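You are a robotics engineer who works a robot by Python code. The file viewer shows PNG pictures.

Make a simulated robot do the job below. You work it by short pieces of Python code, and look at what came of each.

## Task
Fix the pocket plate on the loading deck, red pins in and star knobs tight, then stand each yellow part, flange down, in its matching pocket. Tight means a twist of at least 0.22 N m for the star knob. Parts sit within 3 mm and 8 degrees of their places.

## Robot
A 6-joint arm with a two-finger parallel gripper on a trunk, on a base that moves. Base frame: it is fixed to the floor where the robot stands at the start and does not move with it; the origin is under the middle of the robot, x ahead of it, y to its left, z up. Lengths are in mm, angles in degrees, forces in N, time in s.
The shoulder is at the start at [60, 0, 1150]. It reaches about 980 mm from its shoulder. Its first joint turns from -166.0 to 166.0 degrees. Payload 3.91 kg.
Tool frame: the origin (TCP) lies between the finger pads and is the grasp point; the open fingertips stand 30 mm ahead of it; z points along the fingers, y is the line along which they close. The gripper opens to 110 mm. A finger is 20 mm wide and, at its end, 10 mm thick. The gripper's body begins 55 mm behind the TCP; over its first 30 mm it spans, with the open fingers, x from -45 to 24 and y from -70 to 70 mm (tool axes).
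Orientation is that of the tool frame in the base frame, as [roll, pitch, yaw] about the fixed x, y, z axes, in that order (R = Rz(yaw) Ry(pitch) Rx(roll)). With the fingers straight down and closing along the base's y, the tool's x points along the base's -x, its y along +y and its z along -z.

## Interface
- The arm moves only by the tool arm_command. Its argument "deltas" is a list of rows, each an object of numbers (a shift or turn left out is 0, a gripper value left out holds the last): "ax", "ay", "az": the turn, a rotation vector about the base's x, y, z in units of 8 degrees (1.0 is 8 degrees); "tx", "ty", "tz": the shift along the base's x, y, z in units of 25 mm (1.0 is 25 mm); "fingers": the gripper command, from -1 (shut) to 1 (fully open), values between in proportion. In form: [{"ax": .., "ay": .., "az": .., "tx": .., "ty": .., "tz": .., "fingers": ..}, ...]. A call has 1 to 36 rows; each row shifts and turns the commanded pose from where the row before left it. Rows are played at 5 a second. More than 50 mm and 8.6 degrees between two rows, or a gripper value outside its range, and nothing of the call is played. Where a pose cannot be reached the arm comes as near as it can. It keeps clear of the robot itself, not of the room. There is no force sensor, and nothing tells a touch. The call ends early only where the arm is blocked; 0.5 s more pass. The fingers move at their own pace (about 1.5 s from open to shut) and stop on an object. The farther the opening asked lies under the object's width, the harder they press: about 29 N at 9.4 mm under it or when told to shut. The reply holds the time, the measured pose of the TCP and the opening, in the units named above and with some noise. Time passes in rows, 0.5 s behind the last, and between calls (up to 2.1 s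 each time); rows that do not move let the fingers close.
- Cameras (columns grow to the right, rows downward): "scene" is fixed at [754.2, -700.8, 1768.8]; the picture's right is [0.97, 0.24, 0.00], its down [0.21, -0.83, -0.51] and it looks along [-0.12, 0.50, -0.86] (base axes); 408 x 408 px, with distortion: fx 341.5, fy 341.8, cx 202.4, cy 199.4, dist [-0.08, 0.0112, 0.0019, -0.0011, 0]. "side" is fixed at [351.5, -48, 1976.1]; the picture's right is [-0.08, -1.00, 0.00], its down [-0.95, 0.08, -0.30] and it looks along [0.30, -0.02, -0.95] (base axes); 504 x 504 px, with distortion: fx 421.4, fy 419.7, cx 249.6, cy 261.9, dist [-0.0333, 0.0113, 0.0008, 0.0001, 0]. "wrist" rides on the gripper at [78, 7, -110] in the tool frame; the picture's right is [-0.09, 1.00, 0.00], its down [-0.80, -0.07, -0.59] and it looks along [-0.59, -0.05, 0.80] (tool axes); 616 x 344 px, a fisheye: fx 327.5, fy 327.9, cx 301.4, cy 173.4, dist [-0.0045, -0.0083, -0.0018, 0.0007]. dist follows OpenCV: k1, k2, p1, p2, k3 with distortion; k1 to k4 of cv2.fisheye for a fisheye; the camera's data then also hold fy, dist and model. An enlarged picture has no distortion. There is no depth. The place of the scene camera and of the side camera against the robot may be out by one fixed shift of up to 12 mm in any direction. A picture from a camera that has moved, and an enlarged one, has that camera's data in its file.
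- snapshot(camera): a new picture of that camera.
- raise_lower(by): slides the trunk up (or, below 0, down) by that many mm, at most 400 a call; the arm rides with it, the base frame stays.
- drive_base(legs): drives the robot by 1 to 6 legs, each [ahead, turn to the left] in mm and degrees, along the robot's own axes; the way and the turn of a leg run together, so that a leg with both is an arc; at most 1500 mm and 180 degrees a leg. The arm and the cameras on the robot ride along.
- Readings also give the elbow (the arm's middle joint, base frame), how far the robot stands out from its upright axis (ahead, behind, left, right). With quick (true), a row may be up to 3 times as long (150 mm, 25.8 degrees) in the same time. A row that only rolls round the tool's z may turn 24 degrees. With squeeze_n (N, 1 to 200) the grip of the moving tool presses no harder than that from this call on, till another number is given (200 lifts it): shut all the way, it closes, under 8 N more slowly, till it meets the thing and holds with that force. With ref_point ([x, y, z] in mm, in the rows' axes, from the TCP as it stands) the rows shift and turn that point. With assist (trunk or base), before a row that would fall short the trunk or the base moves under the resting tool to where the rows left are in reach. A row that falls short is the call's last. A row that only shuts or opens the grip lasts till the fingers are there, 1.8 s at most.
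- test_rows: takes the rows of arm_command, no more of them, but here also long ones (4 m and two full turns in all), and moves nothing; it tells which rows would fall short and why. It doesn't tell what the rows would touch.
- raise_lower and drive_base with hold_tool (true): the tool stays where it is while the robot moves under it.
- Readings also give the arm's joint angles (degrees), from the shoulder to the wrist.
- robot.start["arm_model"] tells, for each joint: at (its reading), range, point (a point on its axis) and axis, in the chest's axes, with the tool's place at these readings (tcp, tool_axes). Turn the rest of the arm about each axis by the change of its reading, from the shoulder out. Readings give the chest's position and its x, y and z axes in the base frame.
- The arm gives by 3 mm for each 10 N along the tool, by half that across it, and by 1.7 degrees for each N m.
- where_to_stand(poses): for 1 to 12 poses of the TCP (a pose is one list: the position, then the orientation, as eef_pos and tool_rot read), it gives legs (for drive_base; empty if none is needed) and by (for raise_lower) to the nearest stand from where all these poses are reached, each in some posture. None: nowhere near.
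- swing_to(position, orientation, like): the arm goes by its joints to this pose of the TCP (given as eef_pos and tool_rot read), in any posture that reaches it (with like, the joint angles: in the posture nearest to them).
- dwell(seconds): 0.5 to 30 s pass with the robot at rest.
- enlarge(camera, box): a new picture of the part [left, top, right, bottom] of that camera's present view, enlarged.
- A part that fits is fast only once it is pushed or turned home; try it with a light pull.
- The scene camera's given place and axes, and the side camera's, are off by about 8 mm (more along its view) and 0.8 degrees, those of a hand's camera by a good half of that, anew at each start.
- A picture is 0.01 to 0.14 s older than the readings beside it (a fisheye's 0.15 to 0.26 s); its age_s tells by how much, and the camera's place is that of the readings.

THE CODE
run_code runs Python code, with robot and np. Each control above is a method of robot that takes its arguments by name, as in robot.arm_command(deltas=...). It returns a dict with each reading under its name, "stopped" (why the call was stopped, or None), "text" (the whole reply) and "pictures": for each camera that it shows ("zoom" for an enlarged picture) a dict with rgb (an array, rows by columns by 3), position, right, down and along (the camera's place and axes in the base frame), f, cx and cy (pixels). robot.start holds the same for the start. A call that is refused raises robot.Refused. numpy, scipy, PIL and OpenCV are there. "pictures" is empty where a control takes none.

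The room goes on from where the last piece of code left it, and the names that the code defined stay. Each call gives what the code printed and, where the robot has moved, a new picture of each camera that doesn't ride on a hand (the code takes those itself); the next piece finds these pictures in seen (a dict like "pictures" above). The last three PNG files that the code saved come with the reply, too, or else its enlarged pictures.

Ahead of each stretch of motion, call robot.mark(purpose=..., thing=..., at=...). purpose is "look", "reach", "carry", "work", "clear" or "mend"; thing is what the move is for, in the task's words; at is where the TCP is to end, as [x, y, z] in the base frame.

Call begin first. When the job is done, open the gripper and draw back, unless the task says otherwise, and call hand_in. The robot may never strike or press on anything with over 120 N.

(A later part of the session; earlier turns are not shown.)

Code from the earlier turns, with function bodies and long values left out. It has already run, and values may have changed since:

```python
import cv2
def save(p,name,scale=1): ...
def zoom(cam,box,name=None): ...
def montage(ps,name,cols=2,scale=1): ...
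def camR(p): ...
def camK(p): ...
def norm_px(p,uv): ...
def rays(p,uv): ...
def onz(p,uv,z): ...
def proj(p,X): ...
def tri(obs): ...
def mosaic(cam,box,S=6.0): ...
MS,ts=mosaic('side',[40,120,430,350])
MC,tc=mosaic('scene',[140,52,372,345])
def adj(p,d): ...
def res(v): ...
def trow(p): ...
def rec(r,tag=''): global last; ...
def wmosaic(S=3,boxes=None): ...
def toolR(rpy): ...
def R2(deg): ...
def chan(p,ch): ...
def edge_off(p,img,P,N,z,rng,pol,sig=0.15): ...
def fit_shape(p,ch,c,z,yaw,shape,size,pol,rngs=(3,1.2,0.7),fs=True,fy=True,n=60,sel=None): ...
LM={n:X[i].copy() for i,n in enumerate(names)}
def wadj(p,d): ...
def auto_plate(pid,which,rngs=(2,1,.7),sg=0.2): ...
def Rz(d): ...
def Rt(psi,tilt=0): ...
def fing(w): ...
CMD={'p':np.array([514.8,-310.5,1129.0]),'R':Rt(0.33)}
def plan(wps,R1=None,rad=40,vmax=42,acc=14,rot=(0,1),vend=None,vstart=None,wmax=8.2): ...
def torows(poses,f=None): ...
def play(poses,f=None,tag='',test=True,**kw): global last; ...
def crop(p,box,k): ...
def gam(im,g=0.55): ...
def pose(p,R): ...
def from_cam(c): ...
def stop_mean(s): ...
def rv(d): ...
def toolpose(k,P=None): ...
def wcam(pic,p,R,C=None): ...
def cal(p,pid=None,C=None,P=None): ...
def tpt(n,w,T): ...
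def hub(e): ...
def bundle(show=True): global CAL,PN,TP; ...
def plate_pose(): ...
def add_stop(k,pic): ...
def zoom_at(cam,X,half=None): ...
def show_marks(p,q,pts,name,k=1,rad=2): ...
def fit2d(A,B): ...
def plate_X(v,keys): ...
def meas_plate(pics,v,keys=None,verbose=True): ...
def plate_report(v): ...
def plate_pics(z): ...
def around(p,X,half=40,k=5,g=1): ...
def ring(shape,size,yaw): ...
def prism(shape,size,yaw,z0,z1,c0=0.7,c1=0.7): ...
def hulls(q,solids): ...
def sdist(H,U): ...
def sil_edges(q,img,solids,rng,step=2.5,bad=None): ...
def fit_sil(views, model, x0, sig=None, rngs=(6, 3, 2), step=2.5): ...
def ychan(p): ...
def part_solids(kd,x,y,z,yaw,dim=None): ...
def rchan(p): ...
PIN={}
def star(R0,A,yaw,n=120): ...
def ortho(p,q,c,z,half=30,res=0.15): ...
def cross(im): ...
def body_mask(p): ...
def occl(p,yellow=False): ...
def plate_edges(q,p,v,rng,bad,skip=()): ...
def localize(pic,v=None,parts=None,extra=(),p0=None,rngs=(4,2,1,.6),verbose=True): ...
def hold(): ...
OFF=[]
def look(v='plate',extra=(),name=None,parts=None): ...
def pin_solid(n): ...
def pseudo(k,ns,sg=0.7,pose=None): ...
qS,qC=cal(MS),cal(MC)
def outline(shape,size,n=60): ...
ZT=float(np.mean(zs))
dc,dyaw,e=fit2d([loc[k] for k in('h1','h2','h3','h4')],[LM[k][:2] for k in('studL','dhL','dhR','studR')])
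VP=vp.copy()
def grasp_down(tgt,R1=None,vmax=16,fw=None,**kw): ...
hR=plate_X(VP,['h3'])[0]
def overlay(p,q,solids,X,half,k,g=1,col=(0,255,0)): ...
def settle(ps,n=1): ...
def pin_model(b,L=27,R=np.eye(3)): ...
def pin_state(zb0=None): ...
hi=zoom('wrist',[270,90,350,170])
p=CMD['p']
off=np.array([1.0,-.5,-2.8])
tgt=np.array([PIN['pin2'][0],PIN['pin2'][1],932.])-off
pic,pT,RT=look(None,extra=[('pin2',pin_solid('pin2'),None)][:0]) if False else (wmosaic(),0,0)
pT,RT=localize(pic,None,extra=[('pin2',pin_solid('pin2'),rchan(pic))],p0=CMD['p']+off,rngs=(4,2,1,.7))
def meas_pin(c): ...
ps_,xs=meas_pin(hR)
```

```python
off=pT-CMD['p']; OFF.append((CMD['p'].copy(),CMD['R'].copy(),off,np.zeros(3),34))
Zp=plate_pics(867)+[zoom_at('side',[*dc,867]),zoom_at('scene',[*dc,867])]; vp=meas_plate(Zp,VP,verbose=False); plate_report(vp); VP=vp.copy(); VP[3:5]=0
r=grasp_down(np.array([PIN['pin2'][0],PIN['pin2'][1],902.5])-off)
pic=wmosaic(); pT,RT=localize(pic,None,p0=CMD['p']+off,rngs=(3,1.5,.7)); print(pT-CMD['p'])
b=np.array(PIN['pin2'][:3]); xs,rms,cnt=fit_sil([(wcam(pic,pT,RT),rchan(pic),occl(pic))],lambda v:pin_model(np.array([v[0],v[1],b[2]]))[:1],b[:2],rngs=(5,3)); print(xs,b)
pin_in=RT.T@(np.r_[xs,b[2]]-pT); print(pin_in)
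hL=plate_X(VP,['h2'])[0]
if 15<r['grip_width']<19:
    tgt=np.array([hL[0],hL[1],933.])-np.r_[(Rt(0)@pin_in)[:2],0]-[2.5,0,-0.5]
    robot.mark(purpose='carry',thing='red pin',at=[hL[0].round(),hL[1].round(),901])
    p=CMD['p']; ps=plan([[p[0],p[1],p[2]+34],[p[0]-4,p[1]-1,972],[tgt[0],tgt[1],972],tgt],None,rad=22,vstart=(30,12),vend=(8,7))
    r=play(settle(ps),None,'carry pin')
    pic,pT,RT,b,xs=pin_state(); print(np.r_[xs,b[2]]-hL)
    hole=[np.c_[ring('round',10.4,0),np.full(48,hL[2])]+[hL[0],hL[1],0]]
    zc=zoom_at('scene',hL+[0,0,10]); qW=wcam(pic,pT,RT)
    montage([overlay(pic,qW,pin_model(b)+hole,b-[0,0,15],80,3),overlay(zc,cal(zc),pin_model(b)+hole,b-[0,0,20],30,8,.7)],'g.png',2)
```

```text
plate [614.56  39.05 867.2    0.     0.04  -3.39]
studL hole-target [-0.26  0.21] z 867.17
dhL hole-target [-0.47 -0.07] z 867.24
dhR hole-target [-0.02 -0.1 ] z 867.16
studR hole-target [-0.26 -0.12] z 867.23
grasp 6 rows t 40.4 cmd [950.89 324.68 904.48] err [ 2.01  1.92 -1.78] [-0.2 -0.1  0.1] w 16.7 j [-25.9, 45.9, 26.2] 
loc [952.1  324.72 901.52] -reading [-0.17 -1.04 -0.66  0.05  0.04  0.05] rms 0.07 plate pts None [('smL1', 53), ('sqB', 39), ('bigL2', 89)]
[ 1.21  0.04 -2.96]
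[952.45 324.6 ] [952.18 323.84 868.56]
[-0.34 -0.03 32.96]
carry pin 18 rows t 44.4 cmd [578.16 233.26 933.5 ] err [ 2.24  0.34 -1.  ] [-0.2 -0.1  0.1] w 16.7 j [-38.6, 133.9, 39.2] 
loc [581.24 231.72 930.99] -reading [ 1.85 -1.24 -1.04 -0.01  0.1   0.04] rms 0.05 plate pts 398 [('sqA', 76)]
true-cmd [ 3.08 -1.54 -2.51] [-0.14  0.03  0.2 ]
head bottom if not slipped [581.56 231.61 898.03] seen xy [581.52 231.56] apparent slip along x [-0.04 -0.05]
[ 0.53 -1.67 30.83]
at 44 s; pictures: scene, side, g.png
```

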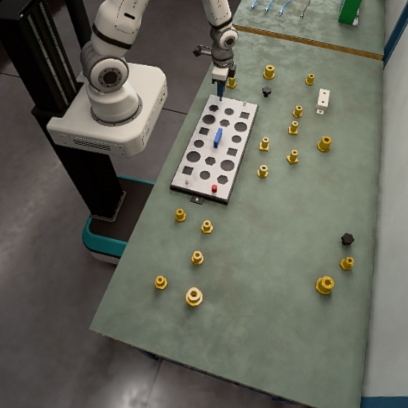

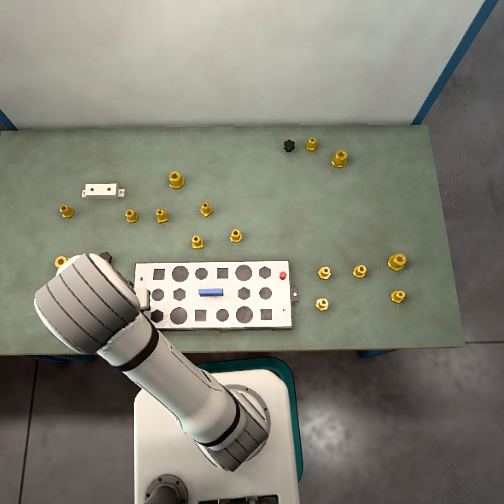

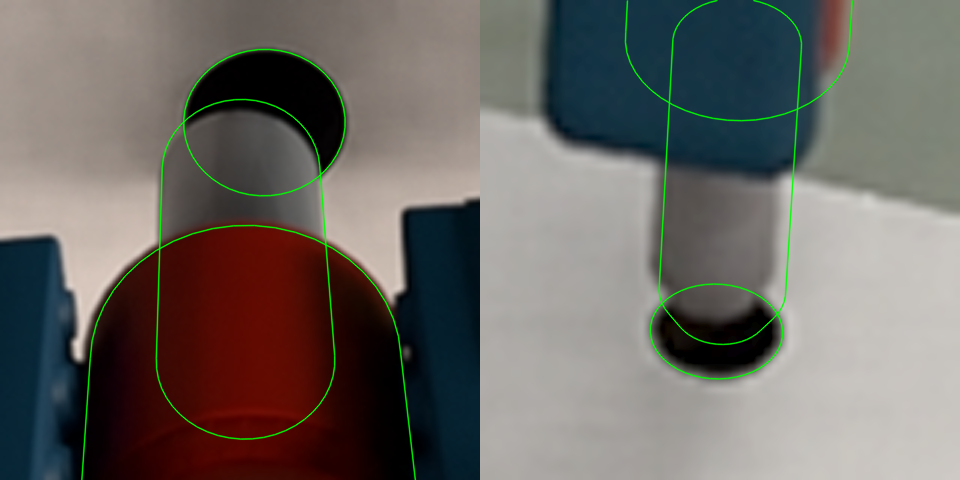

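```python
robot.mark(purpose='work',thing='red pin',at=[hL[0].round(),hL[1].round(),900])
p=CMD['p']; r=play(settle(plan([p+[0,1.6,-3],p+[0,1.6,-16]],rad=1,vmax=4,acc=3)),None,'enter')
pic,pT,RT,b,xs=pin_state(); print(np.r_[xs,b[2]]-hL)
zc=zoom_at('scene',hL+[0,0,10]); qW=wcam(pic,pT,RT)
def finger_solids(pT,RT,w): return [np.array([[x,s*(w/2+y),z] for x in(-10,10) for y in(0.9,10) for z in(30,10)])@RT.T+pT for s in(-1,1)]
montage([overlay(pic,qW,pin_model(b,25)+hole,b-[0,0,15],80,3),overlay(zc,cal(zc),pin_model(b,25)+hole+finger_solids(pT,RT,16.7)[:1],b-[0,0,5],30,8,.7)],'g.png',2)
if b[2]<884 and np.linalg.norm(xs-b[:2])<0.5:
    p=CMD['p']; r=play(settle(plan([p+[0,0,-(b[2]-868.3)-5]],vmax=5,acc=3)),None,'home')
    pic,pT,RT,b,xs=pin_state()
```

```text
enter 6 rows t 45.6 cmd [578.16 234.86 917.5 ] err [ 1.94 -0.56 -0.2 ] [-0.3 -0.3  0.2] w 16.7 j [-39.1, 133.7, 40.9] 
loc [580.2  233.91 918.12] -reading [ 0.54 -0.25  1.28  0.03  0.06 -0.01] rms 0.04 plate pts 327 [('sqA', 75)]
true-cmd [ 2.04 -0.95  0.62] [-0.27 -0.23  0.14]
head bottom if not slipped [580.67 233.73 885.16] seen xy [580.59 233.7 ] apparent slip along x [-0.07 -0.03]
[-0.4   0.47 17.96]
at 46 s; pictures: scene, side, g.png
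```

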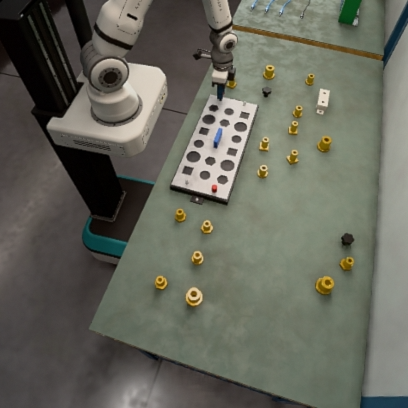

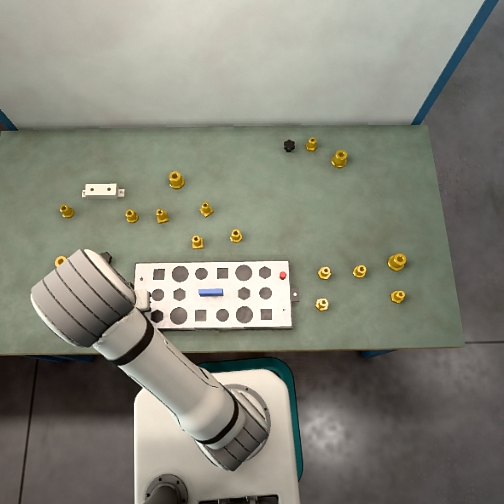

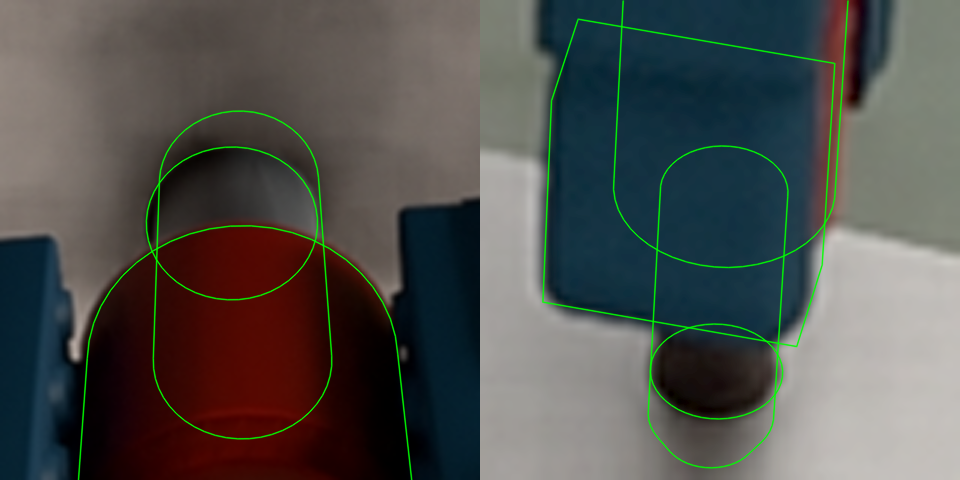

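```python
p=CMD['p']; r=play(settle(plan([p+[0.9,-0.5,-0.5],p+[0.9,-0.5,-5]],rad=.5,vmax=3,acc=2)),None,'enter')
pic,pT,RT,b,xs=pin_state(); print(np.r_[xs,b[2]]-hL)
if b[2]<881 and np.linalg.norm(xs-b[:2])<0.5:
    p=CMD['p']; r=play(settle(plan([p+[0,0,-(b[2]-868.3)-5]],vmax=5,acc=3)),None,'home')
    pic,pT,RT,b,xs=pin_state()
zc=zoom_at('scene',hL+[0,0,10]); qW=wcam(pic,pT,RT)
montage([overlay(pic,qW,pin_model(b,25)+hole,b-[0,0,5],80,3),overlay(zc,cal(zc),pin_model(b,25)+hole,b-[0,0,0],30,8,.7)],'g.png',2)
```

```text
enter 4 rows t 46.5 cmd [579.06 234.36 912.5 ] err [ 1.44 -0.36 -1.4 ] [-0.3 -0.   0.2] w 16.7 j [-38.8, 133.4, 39.4] 
loc [580.87 233.81 911.7 ] -reading [ 0.52 -0.09  1.14  0.09 -0.05 -0.03] rms 0.04 plate pts 313 [('sqA', 74)]
true-cmd [ 1.82 -0.55 -0.8 ] [-0.15 -0.06  0.16]
head bottom if not slipped [581.24 233.69 878.74] seen xy [581.21 233.67] apparent slip along x [-0.03 -0.03]
[ 0.22  0.44 11.54]
home 5 rows t 47.6 cmd [579.06 234.36 897.06] err [0.94 0.64 4.64] [-0.2 -0.1  0.2] w 16.7 j [-38.7, 133.2, 39.3] 
loc [580.65 233.67 901.17] -reading [ 0.61 -0.88 -0.63  0.12 -0.15 -0.05] rms 0.05 plate pts 304 [('sqA', 77)]
true-cmd [ 1.59 -0.69  4.12] [ 0.01 -0.24  0.13]
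head bottom if not slipped [581.12 233.64 868.22] seen xy [581.06 233.51] apparent slip along x [-0.06 -0.13]
at 48 s; pictures: scene, side, g.png
```

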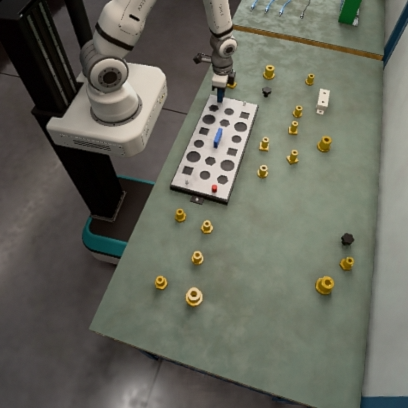

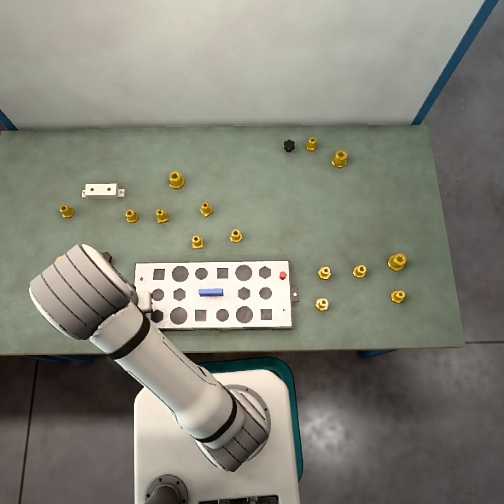

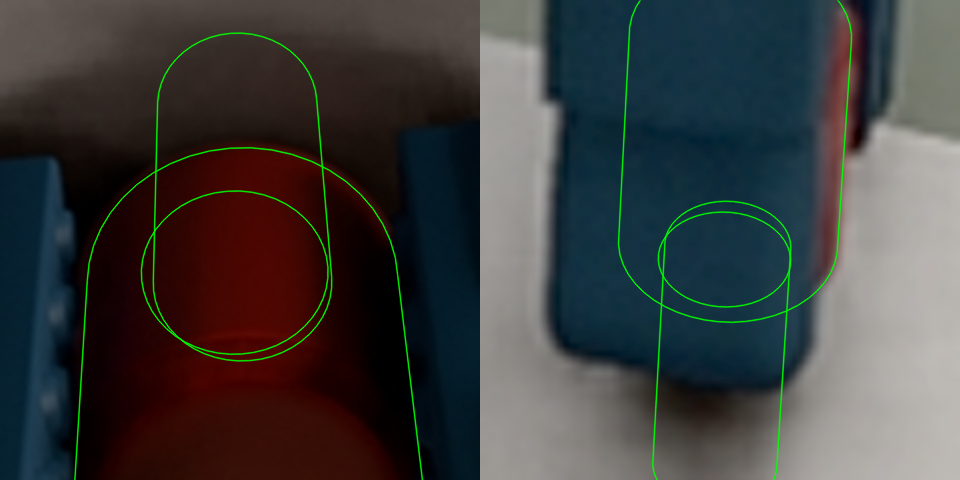

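```python
p=CMD['p']; r=play(settle(plan([[p[0],p[1],903.8]],vmax=5,acc=4),2),None,'pull')
pic,pT,RT,b,xs=pin_state()
def knob_solids(x,y,z,yaw,dim=None):
    Rt_,rl,rc,h0,h1,dh=KD if dim is None else dim
    S=[prism('round',dh,0,0,h0+1,.5,.01)+[x,y,z],prism('round',2*rc,0,h0,h1,1,1)+[x,y,z]]
    for k in range(6):
        a=np.radians(yaw+60*k); c=(Rt_-rl)*np.array([np.cos(a),np.sin(a),0])
        S.append(np.r_[prism('round',2*rl,0,h0,h1,1,1)[::2]+c,prism('round',2*(rc-3.5),0,h0,h1,1,1)[::2]]+[x,y,z])
    return S
def dchan(p):
    if '_dk' not in p: I=p['rgb'].astype(np.float32); p['_dk']=-(I[...,1]*2-I[...,0]*1.2)*1.5
    return p['_dk']
KD=[17.9,4.5,14.8,18,31,17]; KN={}
for n,y0 in(('knobL',-16),('knobR',-3)):
    xs,rms,cnt=fit_sil([(qS,dchan(MS)),(qC,dchan(MC))],lambda v:knob_solids(v[0],v[1],ZT,v[2],v[3:]),[*LM[n][:2],y0]+KD,sig=[3,3,10,1,.5,1,2,2,2],rngs=(4,2.5,2)); KN[n]=xs; print(n,xs,rms,cnt)
KD=list((KN['knobL'][3:]+KN['knobR'][3:])/2)
montage([overlay(p_,q,knob_solids(*KN[n][:2],ZT,KN[n][2]),np.r_[KN[n][:2],858],55,4,.6) for n in KN for p_,q in((MS,qS),(MC,qC))],'g.png',4,.9)
```

```text
pull 4 rows t 48.5 cmd [579.06 234.36 903.8 ] err [ 1.54 -0.26 -1.6 ] [-0.3 -0.   0.2] w 16.7 j [-38.8, 133.3, 39.5] 
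loc [580.9  233.76 901.69] -reading [ 0.54 -0.1  -0.4   0.1  -0.06 -0.05] rms 0.05 plate pts 307 [('sqA', 77)]
true-cmd [ 1.85 -0.6  -2.11] [-0.15 -0.01  0.15]
head bottom if not slipped [581.25 233.64 868.73] seen xy [581.27 233.58] apparent slip along x [ 0.02 -0.06]
knobL [738.99 328.99 -19.33  17.77   5.56  15.    20.62  32.87  17.57] 0.2538527528716645 [98, 79]
knobR [1060.27 -218.08   -3.34   17.8     5.28   14.89   20.26   32.59   17.6 ] 0.20735195875061435 [87, 87]
at 49 s; pictures: scene, side, g.png
```

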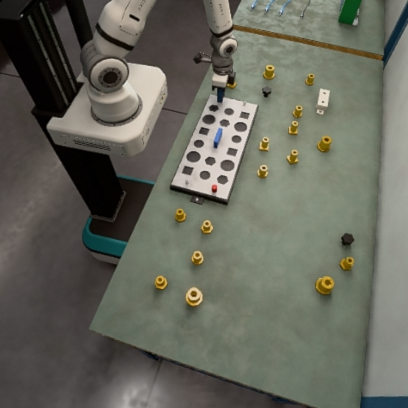

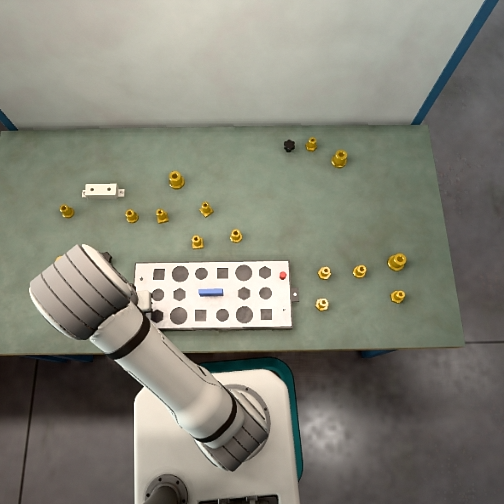

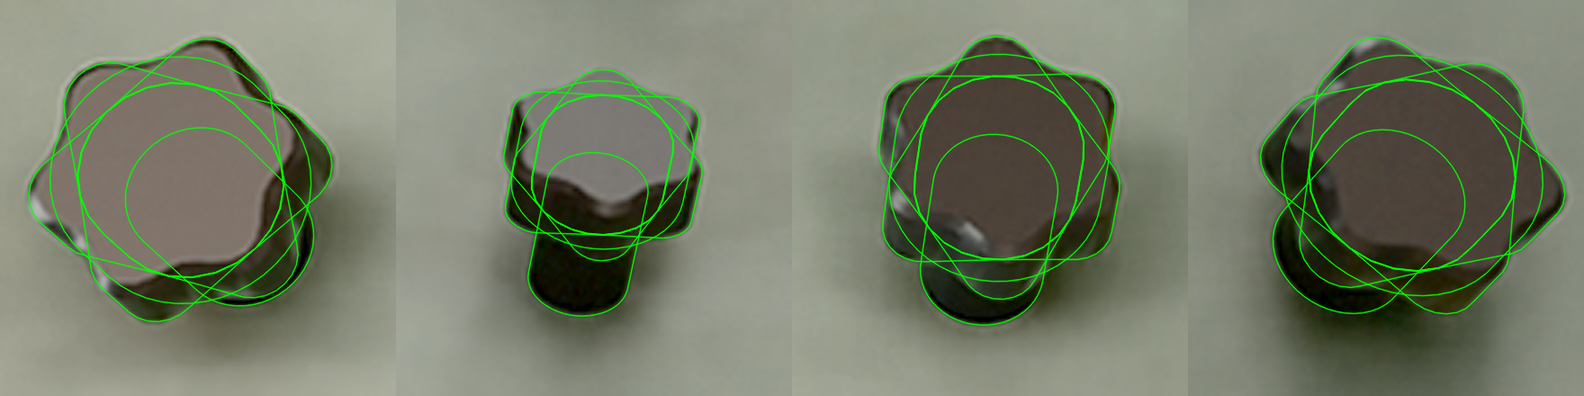

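```python
def settle(ps,n=2): return ps+[ps[-1]]*n
KN={n:v[:3].copy() for n,v in KN.items()}
p=CMD['p']; off=np.array([1.5,-.6,-1.7]); k=KN['knobL']; psiK=k[2]+30-90+120; print(psiK)
tgt=np.array([k[0],k[1],915.])-off
robot.mark(purpose='clear',thing='red pin',at=[p[0].round(),p[1].round(),940])
play([hold()],{0:fing(34)},'open')
robot.mark(purpose='reach',thing='star knob',at=[k[0].round(),k[1].round(),884])
ps=plan([[p[0],p[1],950],[tgt[0],tgt[1],950],tgt],Rt(psiK-0.15),rad=22,rot=(30,-12),vend=(8,7))
r=play(settle(ps),{3:fing(48)},'to knobL')
pic=wmosaic(); pT,RT=localize(pic,VP,p0=CMD['p']+off); print(pT-CMD['p'])
qW=wcam(pic,pT,RT); bad=occl(pic)
xs,rms,cnt=fit_sil([(qW,dchan(pic),bad)],lambda v:knob_solids(v[0],v[1],ZT,v[2]),k,rngs=(12,6,3)); print(xs,k,rms,cnt)
ps_,_=meas_pin(hL)
montage([cv2.resize(pic['rgb'],(1020,480),interpolation=cv2.INTER_AREA)[:,200:820],overlay(pic,qW,knob_solids(xs[0],xs[1],ZT,xs[2]),np.r_[k[:2],862],120,2,.6)],'g.png',2)
```

```text
40.671008069931275
open 1 rows t 49.3 cmd [579.06 234.36 903.8 ] err [ 1.64 -0.16 -1.8 ] [-0.3 -0.   0.2] w 33.4 j [-38.8, 133.2, 39.5] 
to knobL 13 rows t 52.0 cmd [737.49 329.59 916.7 ] err [ 0.51  0.71 -0.5 ] [-0.22 -0.05 -0.02] w 47.4 j [-36.1, 99.0, -3.7] 
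loc [739.76 329.63 915.49] -reading [ 1.27  0.27 -0.56  0.12  0.08  0.08] rms 0.08 plate pts None [('bigL1', 37), ('smL2', 66), ('sqB', 81), ('bigL2', 46)]
[ 2.27  0.04 -1.21]
[739.22 328.86 -19.33] [738.99 328.99 -19.33] 0.7811242153431976 [223]
pin [580.8 234.5 890.3] 0.7383726489750597 [54, 51]
at 52 s; pictures: scene, side, g.png
```

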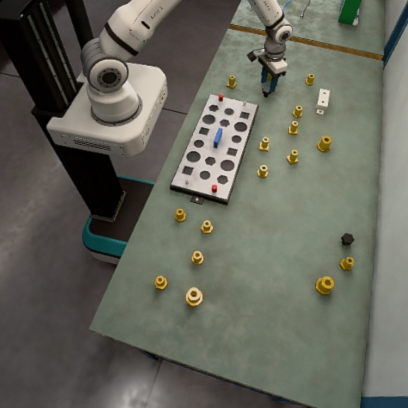

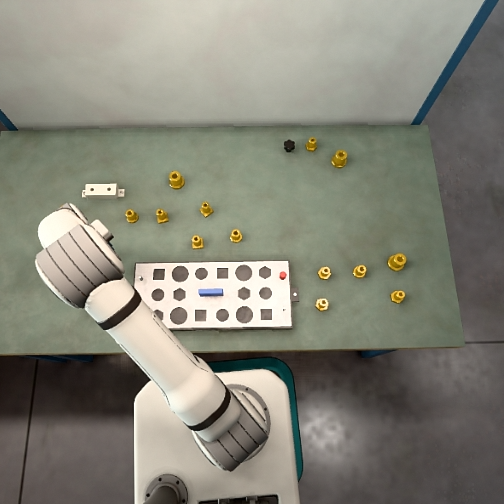

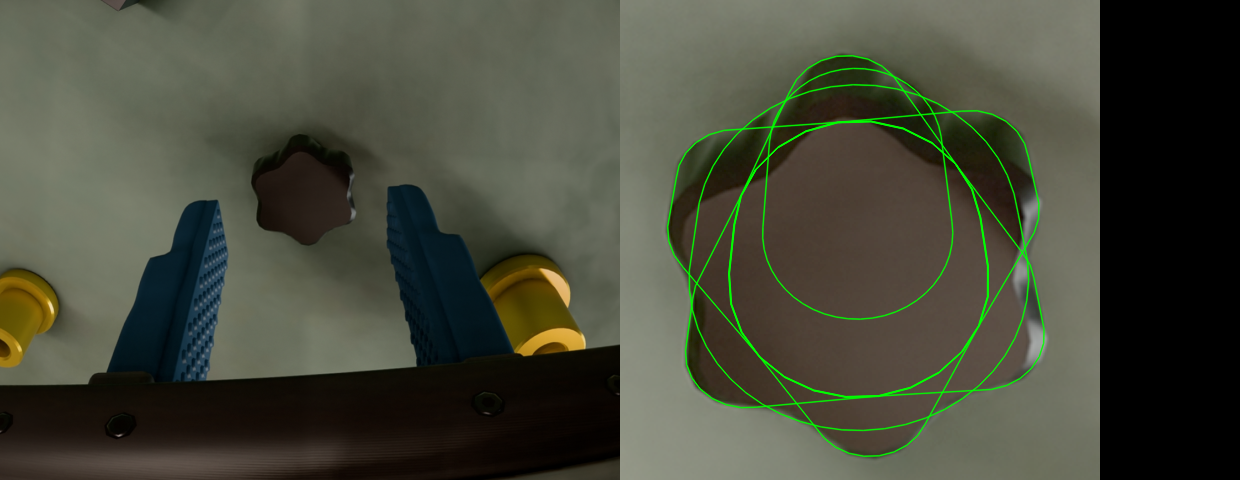

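```python
off=pT-CMD['p']; OFF.append((CMD['p'].copy(),CMD['R'].copy(),off,np.zeros(3),48))
r=grasp_down(np.array([739.1,328.9,884])-off)
def knob_in_hand(pic,pT,RT,zb,x0):
    qW=wcam(pic,pT,RT); xs,rms,cnt=fit_sil([(qW,kchan(pic),occl(pic))],lambda v:knob_solids(v[0],v[1],zb,v[2]),x0,rngs=(10,5,3)); return xs,rms,cnt
def kchan(p):
    if '_kk' not in p: p['_kk']=-np.log(p['rgb'][...,1].astype(np.float32)+25)*100
    return p['_kk']
pic=wmosaic(); pT,RT=localize(pic,VP,p0=CMD['p']+off); print(pT-CMD['p'])
xs,rms,cnt=knob_in_hand(pic,pT,RT,ZT,k); print(xs,rms,cnt)
kn_in=RT.T@(np.r_[xs[:2],ZT]-pT); print('knob base in tool',kn_in)
montage([overlay(pic,wcam(pic,pT,RT),knob_solids(xs[0],xs[1],ZT,xs[2]),np.r_[k[:2],862],150,2,.6)],'g.png',1)
```

```text
grasp 6 rows t 54.2 cmd [736.83 328.86 885.21] err [ 1.67  2.04 -0.31] [-0.22 -0.05 -0.02] w 32.5 j [-36.1, 98.7, -3.7] 
loc [737.52 329.65 884.12] -reading [-0.39  0.18 -0.59  0.02 -0.   -0.  ] rms 0.05 plate pts None [('sqB', 61)]
[ 0.69  0.78 -1.1 ]
[738.58 330.26 -19.13] 0.9531075820362843 [168]
knob base in tool [-1.26 -0.09 44.85]
at 54 s; pictures: scene, side, g.png
```

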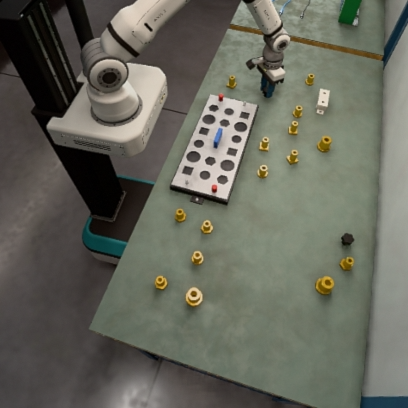

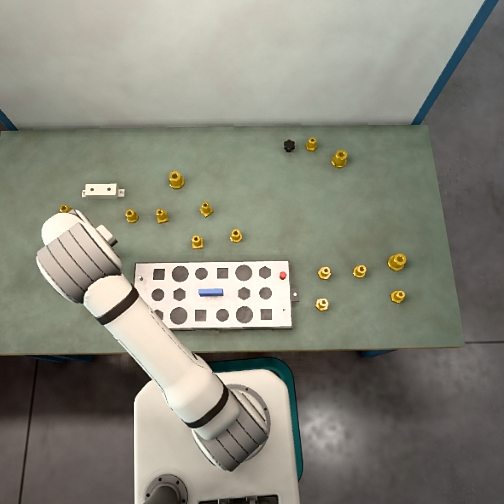

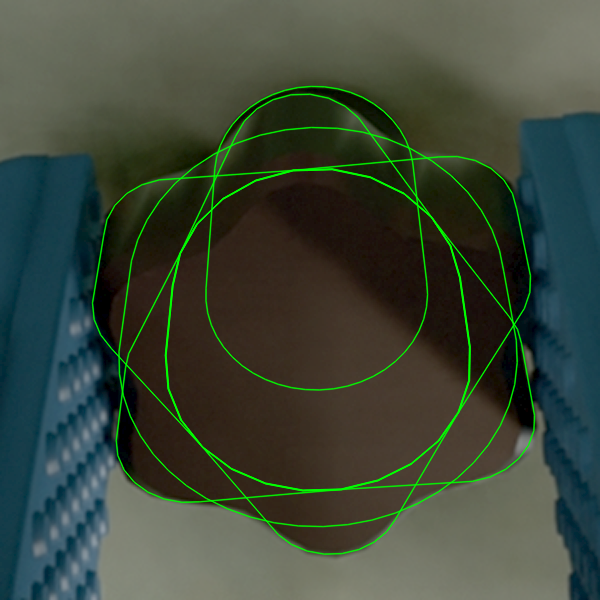

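```python
kyaw_in=xs[2]-psiK
psi=135.; sR=LM['studR']; tgt=np.array([sR[0],sR[1],sR[2]+6+44.85])-np.r_[(Rt(psi)@kn_in)[:2],0]-[2.8,.5,-1]
robot.mark(purpose='carry',thing='star knob',at=[sR[0].round(),sR[1].round(),928])
p=CMD['p']; ps=plan([[p[0],p[1],972],[tgt[0],tgt[1],972],tgt],Rt(psi),rad=24,rot=(25,-15),vend=(8,7))
r=play(settle(ps,3),None,'carry knob')
def yaw_of(R): return np.degrees(np.arctan2(R[1,1],R[0,1]))-90
def knob_state(stud,show=True,zb=None):
    pic,pT,RT=look(); b=pT+RT@kn_in
    if zb is not None: b[2]=zb
    xs,rms,cnt=knob_in_hand(pic,pT,RT,b[2],[b[0],b[1],yaw_of(RT)+kyaw_in]); print('knob base',b,'seen',xs[:2]-b[:2],'yaw in hand',(xs[2]-yaw_of(RT)).round(1),'rms',round(rms,2),'| to stud',xs[:2]-stud[:2],'over plate',(b[2]-VP[2]).round(2))
    if show:
        S=knob_solids(xs[0],xs[1],b[2],xs[2]); st=[prism('round',8,0,VP[2],stud[2],.01,.7)+[stud[0],stud[1],0]]
        zc=zoom_at('scene',b); zs=zoom_at('side',b)
        montage([overlay(pic,wcam(pic,pT,RT),S[:1]+st,b+[0,0,10],160,1.5,.6),overlay(zc,cal(zc),S[:1]+st,b,40,6,.5),overlay(zs,cal(zs),S[:1]+st,b,40,6,.6)],'g.png',3)
    return pic,pT,RT,b,xs
pic,pT,RT,b,xs=knob_state(sR)
```

```text
carry knob 22 rows t 58.8 cmd [ 556.59 -151.14  936.62] err [ 1.11 -0.06 -0.42] [ 0.07 -0.21  0.2 ] w 32.5 j [30.0, 144.8, -166.0] 
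loc [ 557.15 -152.16  935.05] -reading [-0.96 -0.1  -1.04 -0.04  0.06  0.05] rms 0.05 plate pts 348 []
true-cmd [ 0.56 -1.02 -1.57] [ 0.1  -0.17  0.27]
knob base [ 556.45 -151.14  890.2 ] seen [-0.03 -0.05] yaw in hand -59.7 rms 0.77 | to stud [-2.14 -1.5 ] over plate 23.0
at 59 s; pictures: scene, side, g.png
```

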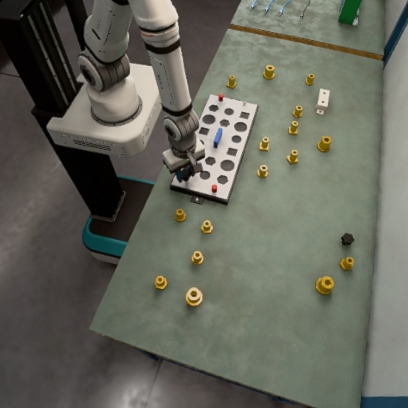

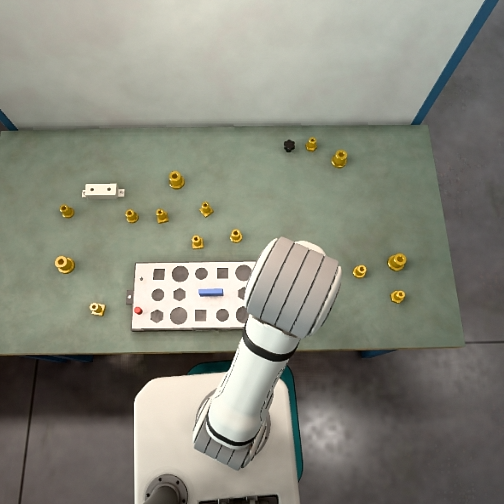

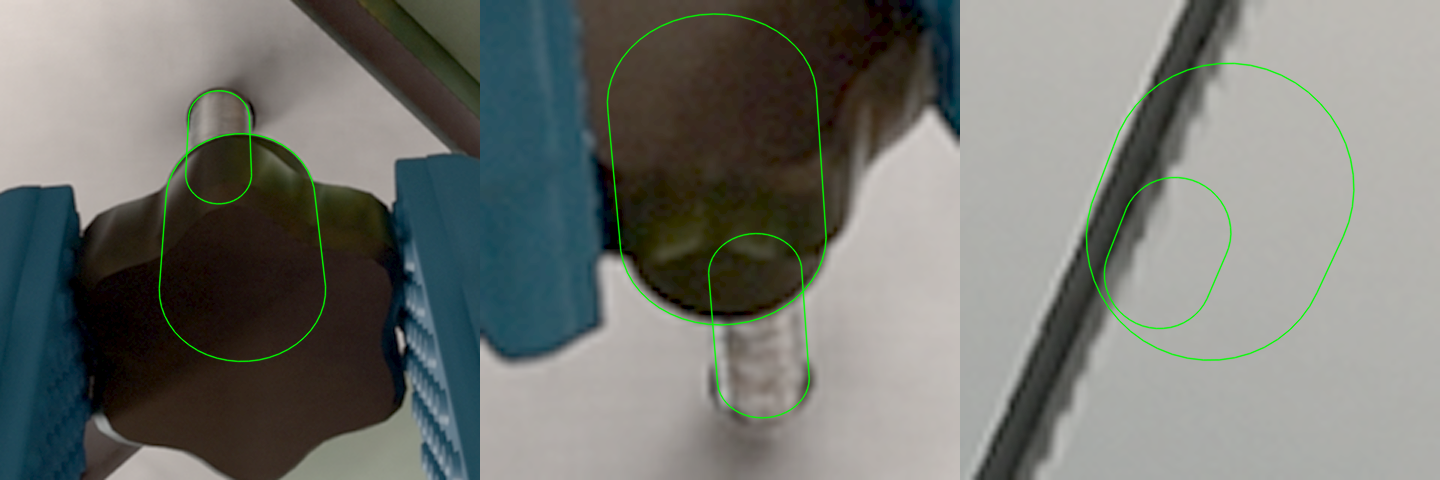

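```python
kn_in=np.array([-1.0,-0.05,44.4])
r=play(settle(plan([CMD['p']+[1.95,1.7,-3.8]],vmax=4,acc=4),3),None,'align')
pic,pT,RT,b,xs=knob_state(sR)
```

```text
align 5 rows t 59.9 cmd [ 558.54 -149.44  932.82] err [-0.44  0.54 -1.42] [ 0.07 -0.21  0.1 ] w 32.5 j [29.6, 144.7, -165.6] 
loc [ 558.94 -150.23  930.72] -reading [-0.04 -0.35 -1.11 -0.02  0.04  0.13] rms 0.04 plate pts 358 []
true-cmd [ 0.4  -0.79 -2.1 ] [ 0.11 -0.15  0.25]
knob base [ 558.38 -149.4   886.32] seen [ 0.01 -0.03] yaw in hand -59.8 rms 0.79 | to stud [-0.17  0.26] over plate 19.12
at 60 s; pictures: scene, side, g.png
```

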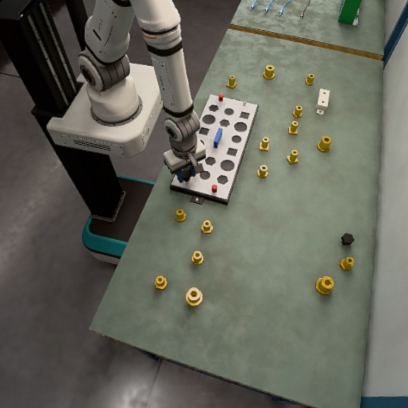

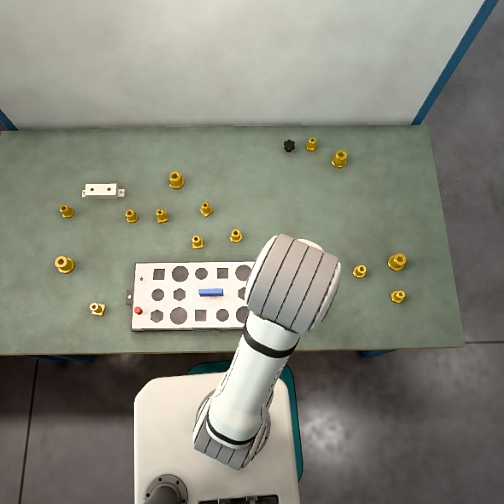

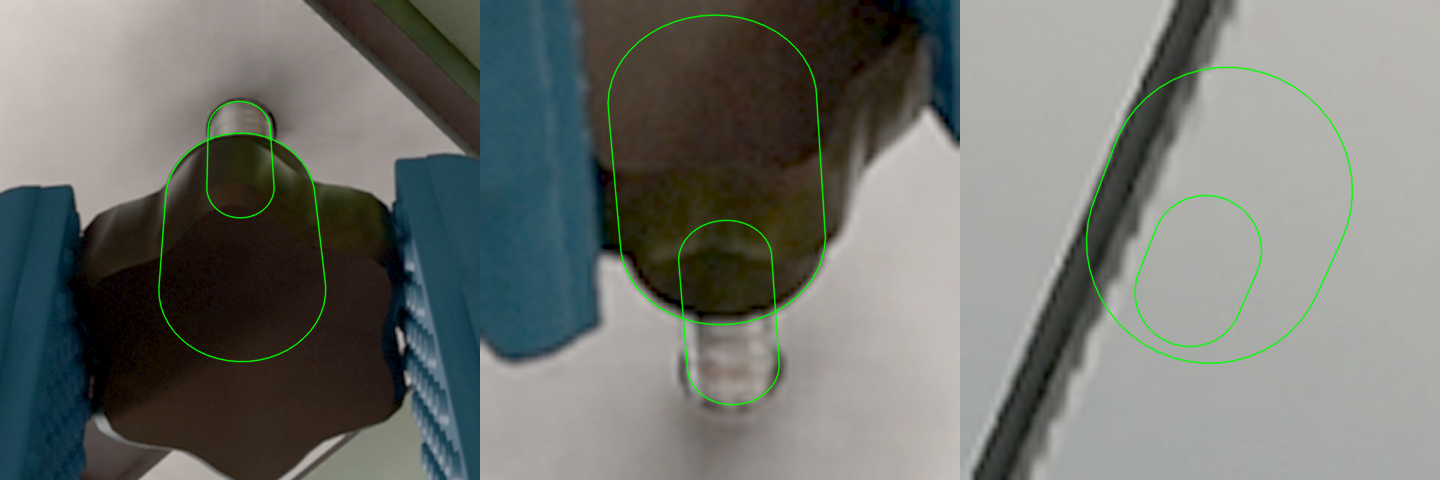

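```python
robot.mark(purpose='work',thing='star knob',at=[sR[0].round(),sR[1].round(),912])
for i in range(3):
    r=play(settle(plan([CMD['p']+[0,0,-6]],vmax=3,acc=3),1),None,'lower')
    pic,pT,RT,b,xs=knob_state(sR)
    if (pT-CMD['p'])[2]>-0.8: break
```

```text
lower 4 rows t 61.2 cmd [ 558.54 -149.44  926.82] err [-0.24  0.84  0.38] [-0.28  0.28  0.2 ] w 32.5 j [29.0, 144.5, -162.0] 
loc [ 559.58 -149.89  927.55] -reading [-0.19 -0.1   0.86  0.   -0.13  0.02] rms 0.04 plate pts 359 []
true-cmd [ 1.04 -0.45  0.73] [-0.22  0.1   0.26]
knob base [ 558.83 -149.32  883.14] seen [ 0.03 -0.  ] yaw in hand -60.3 rms 0.83 | to stud [0.3  0.37] over plate 15.94
at 61 s; pictures: scene, side, g.png
```

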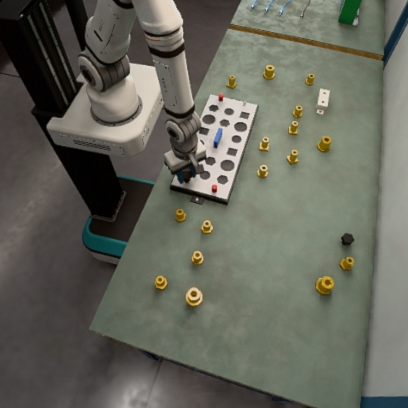

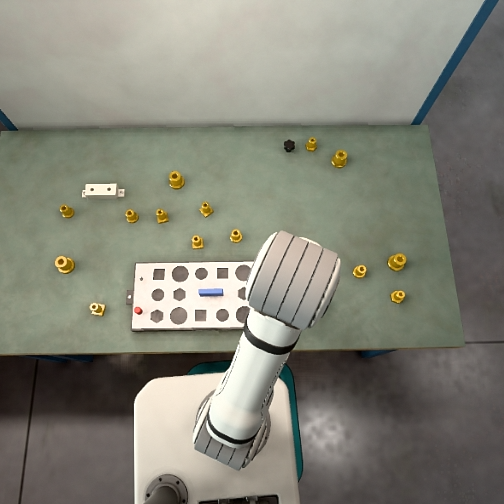

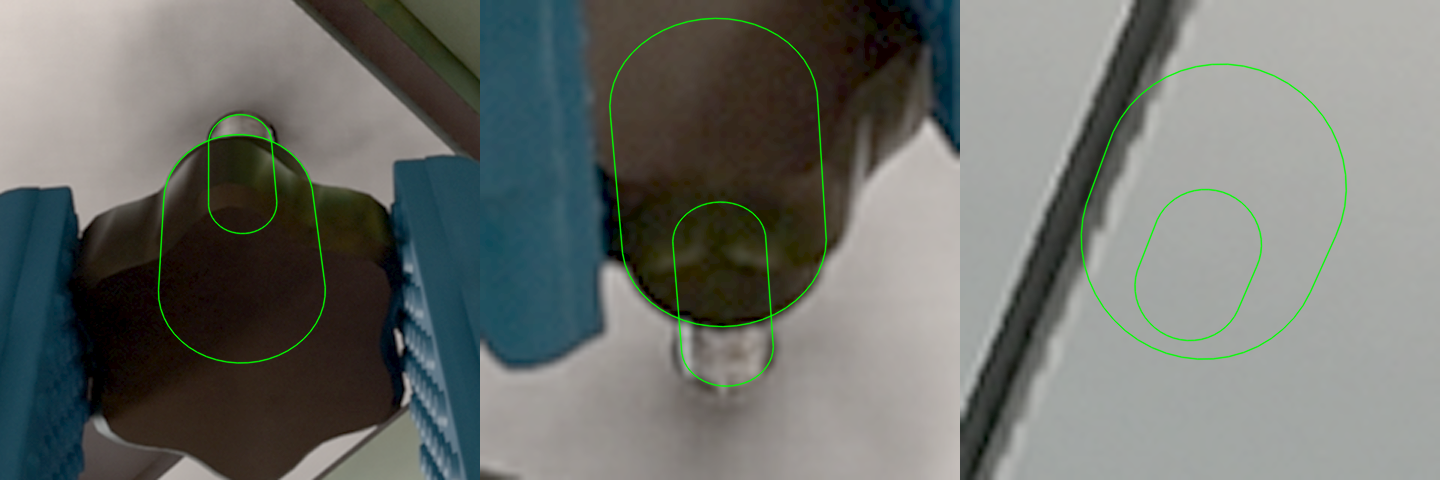

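```python
def turn_poses(deg,dz=0,ecc=None,wmax=22,acc=9):
    e=np.zeros(3) if ecc is None else np.array([ecc[0],ecc[1],0.]); R0=CMD['R']; c=CMD['p']+R0@e; A=abs(deg)
    n=2
    while True:
        v=np.minimum(wmax,acc*np.minimum(np.arange(1,n+1),np.arange(n,0,-1)))
        if v.sum()>=A: break
        n+=1
    u=np.cumsum(v)/v.sum(); out=[]
    for x in u:
        R=Rz(deg*x)@R0; out.append((c+[0,0,dz*x]-R@e,R))
    return out
try:
    r=play(settle(turn_poses(-322,-0.6,kn_in),1),None,'turn')
except robot.Refused as ex: print('refused',ex)
pic,pT,RT,b,xs=knob_state(sR); print(last['joint angles'])
```

```text
turn 18 rows t 65.0 cmd [ 558.85 -148.87  926.22] err [ 1.25  0.27 -1.72] [ 0.1  -0.01  0.  ] w 32.5 j [29.3, 144.5, 157.2] 
loc [ 560.04 -149.8   925.09] -reading [-0.92 -0.78 -0.09 -0.04  0.03  1.69] rms 0.05 plate pts 378 [('hexB', 66)]
true-cmd [ 1.19 -0.93 -1.13] [0.04 0.04 1.75]
knob base [ 559.02 -149.63  880.69] seen [0.07 0.02] yaw in hand -59.8 rms 0.68 | to stud [0.53 0.08] over plate 13.49
[29.3, 26.7, 0.0, 144.5, 0.8, 8.8, 157.2]
at 65 s; pictures: scene, side, g.png
```

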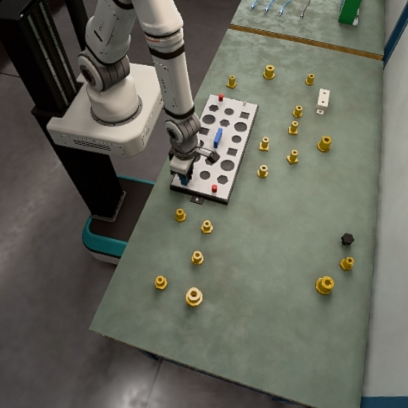

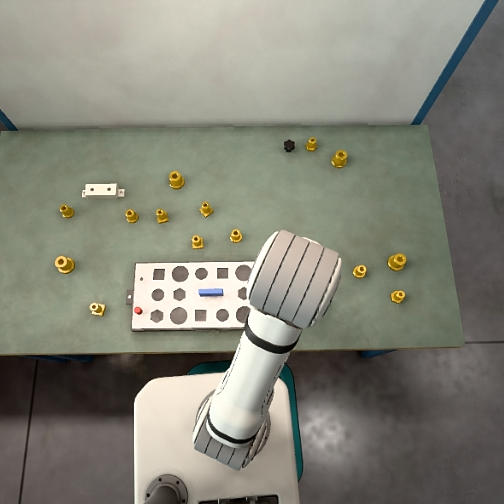

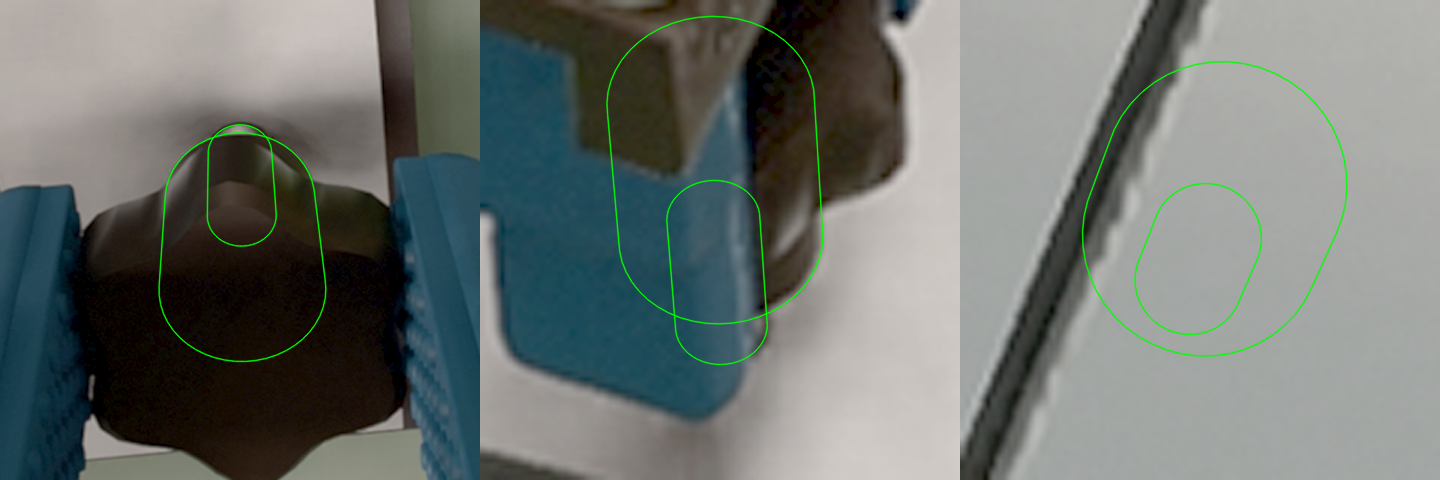

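```python
r=play(settle(plan([CMD['p']+[0,0,-2.5]],vmax=3,acc=3),2),None,'feel')
pic,pT,RT,b,xs=knob_state(sR,show=False); save(zoom('wrist',[270,80,350,160]),'g.png')
```

```text
feel 3 rows t 65.7 cmd [ 558.85 -148.87  923.72] err [ 0.75 -0.83  0.48] [-0.1   0.01  0.1 ] w 32.5 j [29.1, 144.5, 158.6] 
loc [ 559.76 -149.29  923.5 ] -reading [-0.55  0.37 -0.48  0.    0.07  0.06] rms 0.05 plate pts 381 [('hexB', 65)]
true-cmd [ 0.91 -0.42 -0.21] [-0.09  0.12  0.24]
knob base [ 558.68 -149.19  879.1 ] seen [0.09 0.04] yaw in hand -60.1 rms 0.59 | to stud [0.21 0.54] over plate 11.9
at 66 s; pictures: scene, side, g.png
```

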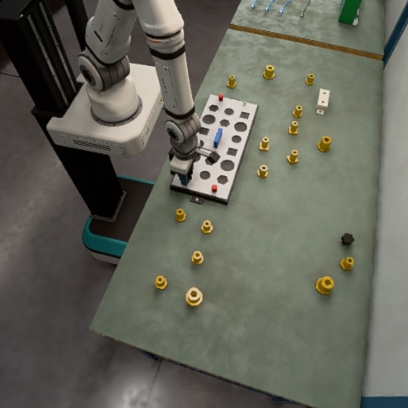

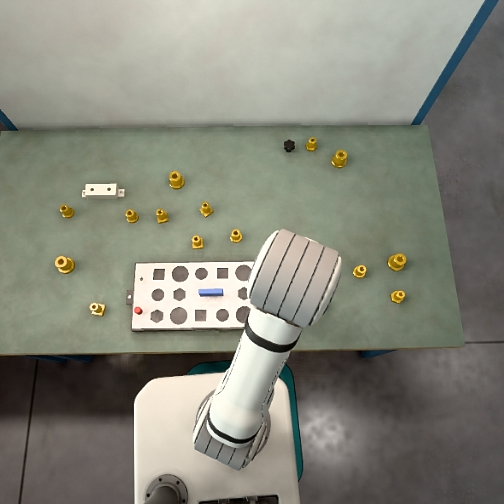

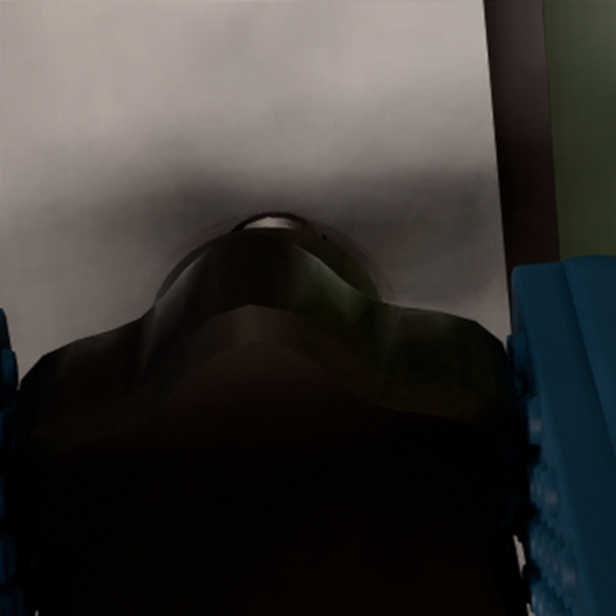

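```python
for i in range(4):
    zb=b[2]
    r=play(settle(plan([CMD['p']+[0,-0.2 if i==0 else 0,-3.0]],vmax=3,acc=3),2),None,'lower')
    pic,pT,RT,b,xs=knob_state(sR,show=(False))
    if zb-b[2]<1.2: break
save(zoom('wrist',[270,80,350,160]),'g.png')
```

```text
lower 4 rows t 66.6 cmd [ 558.85 -149.07  920.72] err [-0.75  0.07 -0.32] [-0.02 -0.2   0.2 ] w 32.5 j [29.3, 144.5, 156.7] 
loc [ 559.7  -149.53  919.66] -reading [-0.2  -0.44 -0.73 -0.02  0.14  0.08] rms 0.05 plate pts 386 [('hexB', 65)]
true-cmd [ 0.85 -0.46 -1.06] [0.1  0.01 0.28]
knob base [ 558.71 -149.29  875.26] seen [0.03 0.01] yaw in hand -59.8 rms 0.53 | to stud [0.18 0.41] over plate 8.06
lower 4 rows t 67.5 cmd [ 558.85 -149.07  917.72] err [-0.15 -0.23 -0.82] [ 0.19 -0.12  0.3 ] w 32.5 j [29.4, 144.5, 156.4] 
loc [ 559.49 -150.02  916.83] -reading [-0.49 -0.56 -0.31 -0.16  0.09  0.05] rms 0.04 plate pts 385 [('hexB', 66)]
true-cmd [ 0.63 -0.95 -0.89] [ 0.07 -0.04  0.35]
knob base [ 558.53 -149.8   872.43] seen [-0.01 -0.03] yaw in hand -59.3 rms 0.64 | to stud [-0.04 -0.14] over plate 5.22
lower 4 rows t 68.4 cmd [ 558.85 -149.07  914.72] err [-0.15 -0.23  2.18] [ 0.19 -0.12  0.2 ] w 32.5 j [29.4, 144.3, 156.5] 
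loc [ 559.5  -150.07  916.79] -reading [-0.51 -0.58 -0.31 -0.1   0.12  0.1 ] rms 0.05 plate pts 383 [('hexB', 66)]
true-cmd [ 0.65 -1.    2.07] [ 0.13 -0.01  0.35]
knob base [ 558.52 -149.8   872.39] seen [-0.   -0.03] yaw in hand -59.2 rms 0.67 | to stud [-0.04 -0.15] over plate 5.18
at 68 s; pictures: scene, side, g.png
```

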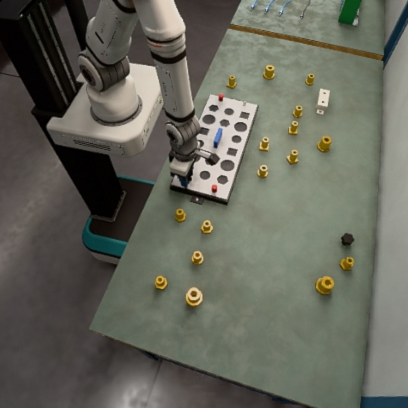

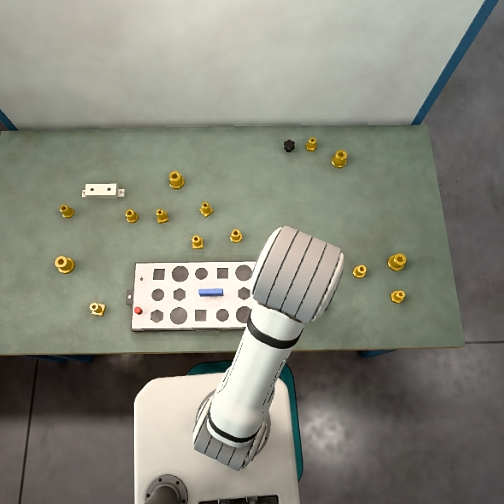

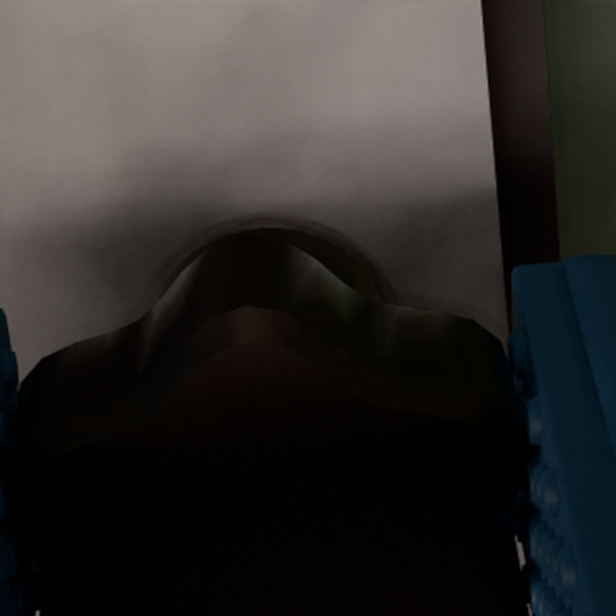

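```python
def regrip(center,zc,back=300,wopen=43):
    p,R=hold(); ps=[(np.array([p[0],p[1],zc]),R)] if abs(p[2]-zc)>0.3 else []
    ps.append((np.array([p[0],p[1],zc]),R)); f={len(ps)-1:fing(wopen)}
    save_=hold(); CMD['p']=ps[-1][0]; tp=turn_poses(back,0,None,wmax=23.5,acc=10); CMD['p'],CMD['R']=save_
    d=np.r_[np.array(center)-p[:2],0]
    ps+=[(q+d*(i+1)/len(tp),S) for i,(q,S) in enumerate(tp)]
    ps+=[ps[-1]]*2; f[len(ps)-1]=-1
    return play(ps,f,'regrip')
cen=np.array([557.85,-148.85])
r=regrip(cen,917.9)
kn_in=np.array([0,0,44.4]); pic,pT,RT,b,xs=knob_state(sR,show=False,zb=872.4); kn_in=RT.T@(np.r_[xs[:2],872.4]-pT); print(kn_in)
ps=turn_poses(-300,-1.0); ps=[(q+[0,0,-2.2*min(1,(i+1)/2)],S) for i,(q,S) in enumerate(ps)]
r=play(settle(ps,2),None,'turn')
pic,pT,RT,b,xs=knob_state(sR)
```

```text
regrip 19 rows t 73.4 cmd [ 557.85 -148.85  917.9 ] err [ 0.15 -0.05 -0.5 ] [-0.13  0.05  0.2 ] w 32.5 j [29.2, 144.7, -140.5] 
loc [ 558.09 -149.47  916.56] -reading [ 0.19  0.12 -0.95  0.03  0.06  0.1 ] rms 0.04 plate pts 274 [('sqD', 84), ('smL3', 58)]
true-cmd [ 0.24 -0.62 -1.34] [-0.11  0.1   0.29]
knob base [ 558.01 -149.55  872.4 ] seen [ 0.38 -0.48] yaw in hand -60.0 rms 0.97 | to stud [-0.17 -0.34] over plate 5.2
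[ 0.59 -0.16 44.16]
turn 18 rows t 77.1 cmd [ 557.85 -148.85  914.7 ] err [-0.35 -0.15  0.7 ] [-0.01 -0.1   0.4 ] w 32.5 j [29.3, 144.6, 158.1] 
loc [ 557.96 -149.8   915.62] -reading [-0.89 -0.41  0.1  -0.09  0.07  0.46] rms 0.04 plate pts 378 [('hexB', 67)]
true-cmd [ 0.11 -0.95  0.92] [-0.17 -0.05  0.92]
knob base [ 558.61 -149.84  871.46] seen [-0.03 -0.01] yaw in hand -60.1 rms 0.8 | to stud [ 0.02 -0.15] over plate 4.26
at 77 s; pictures: scene, side, g.png
```

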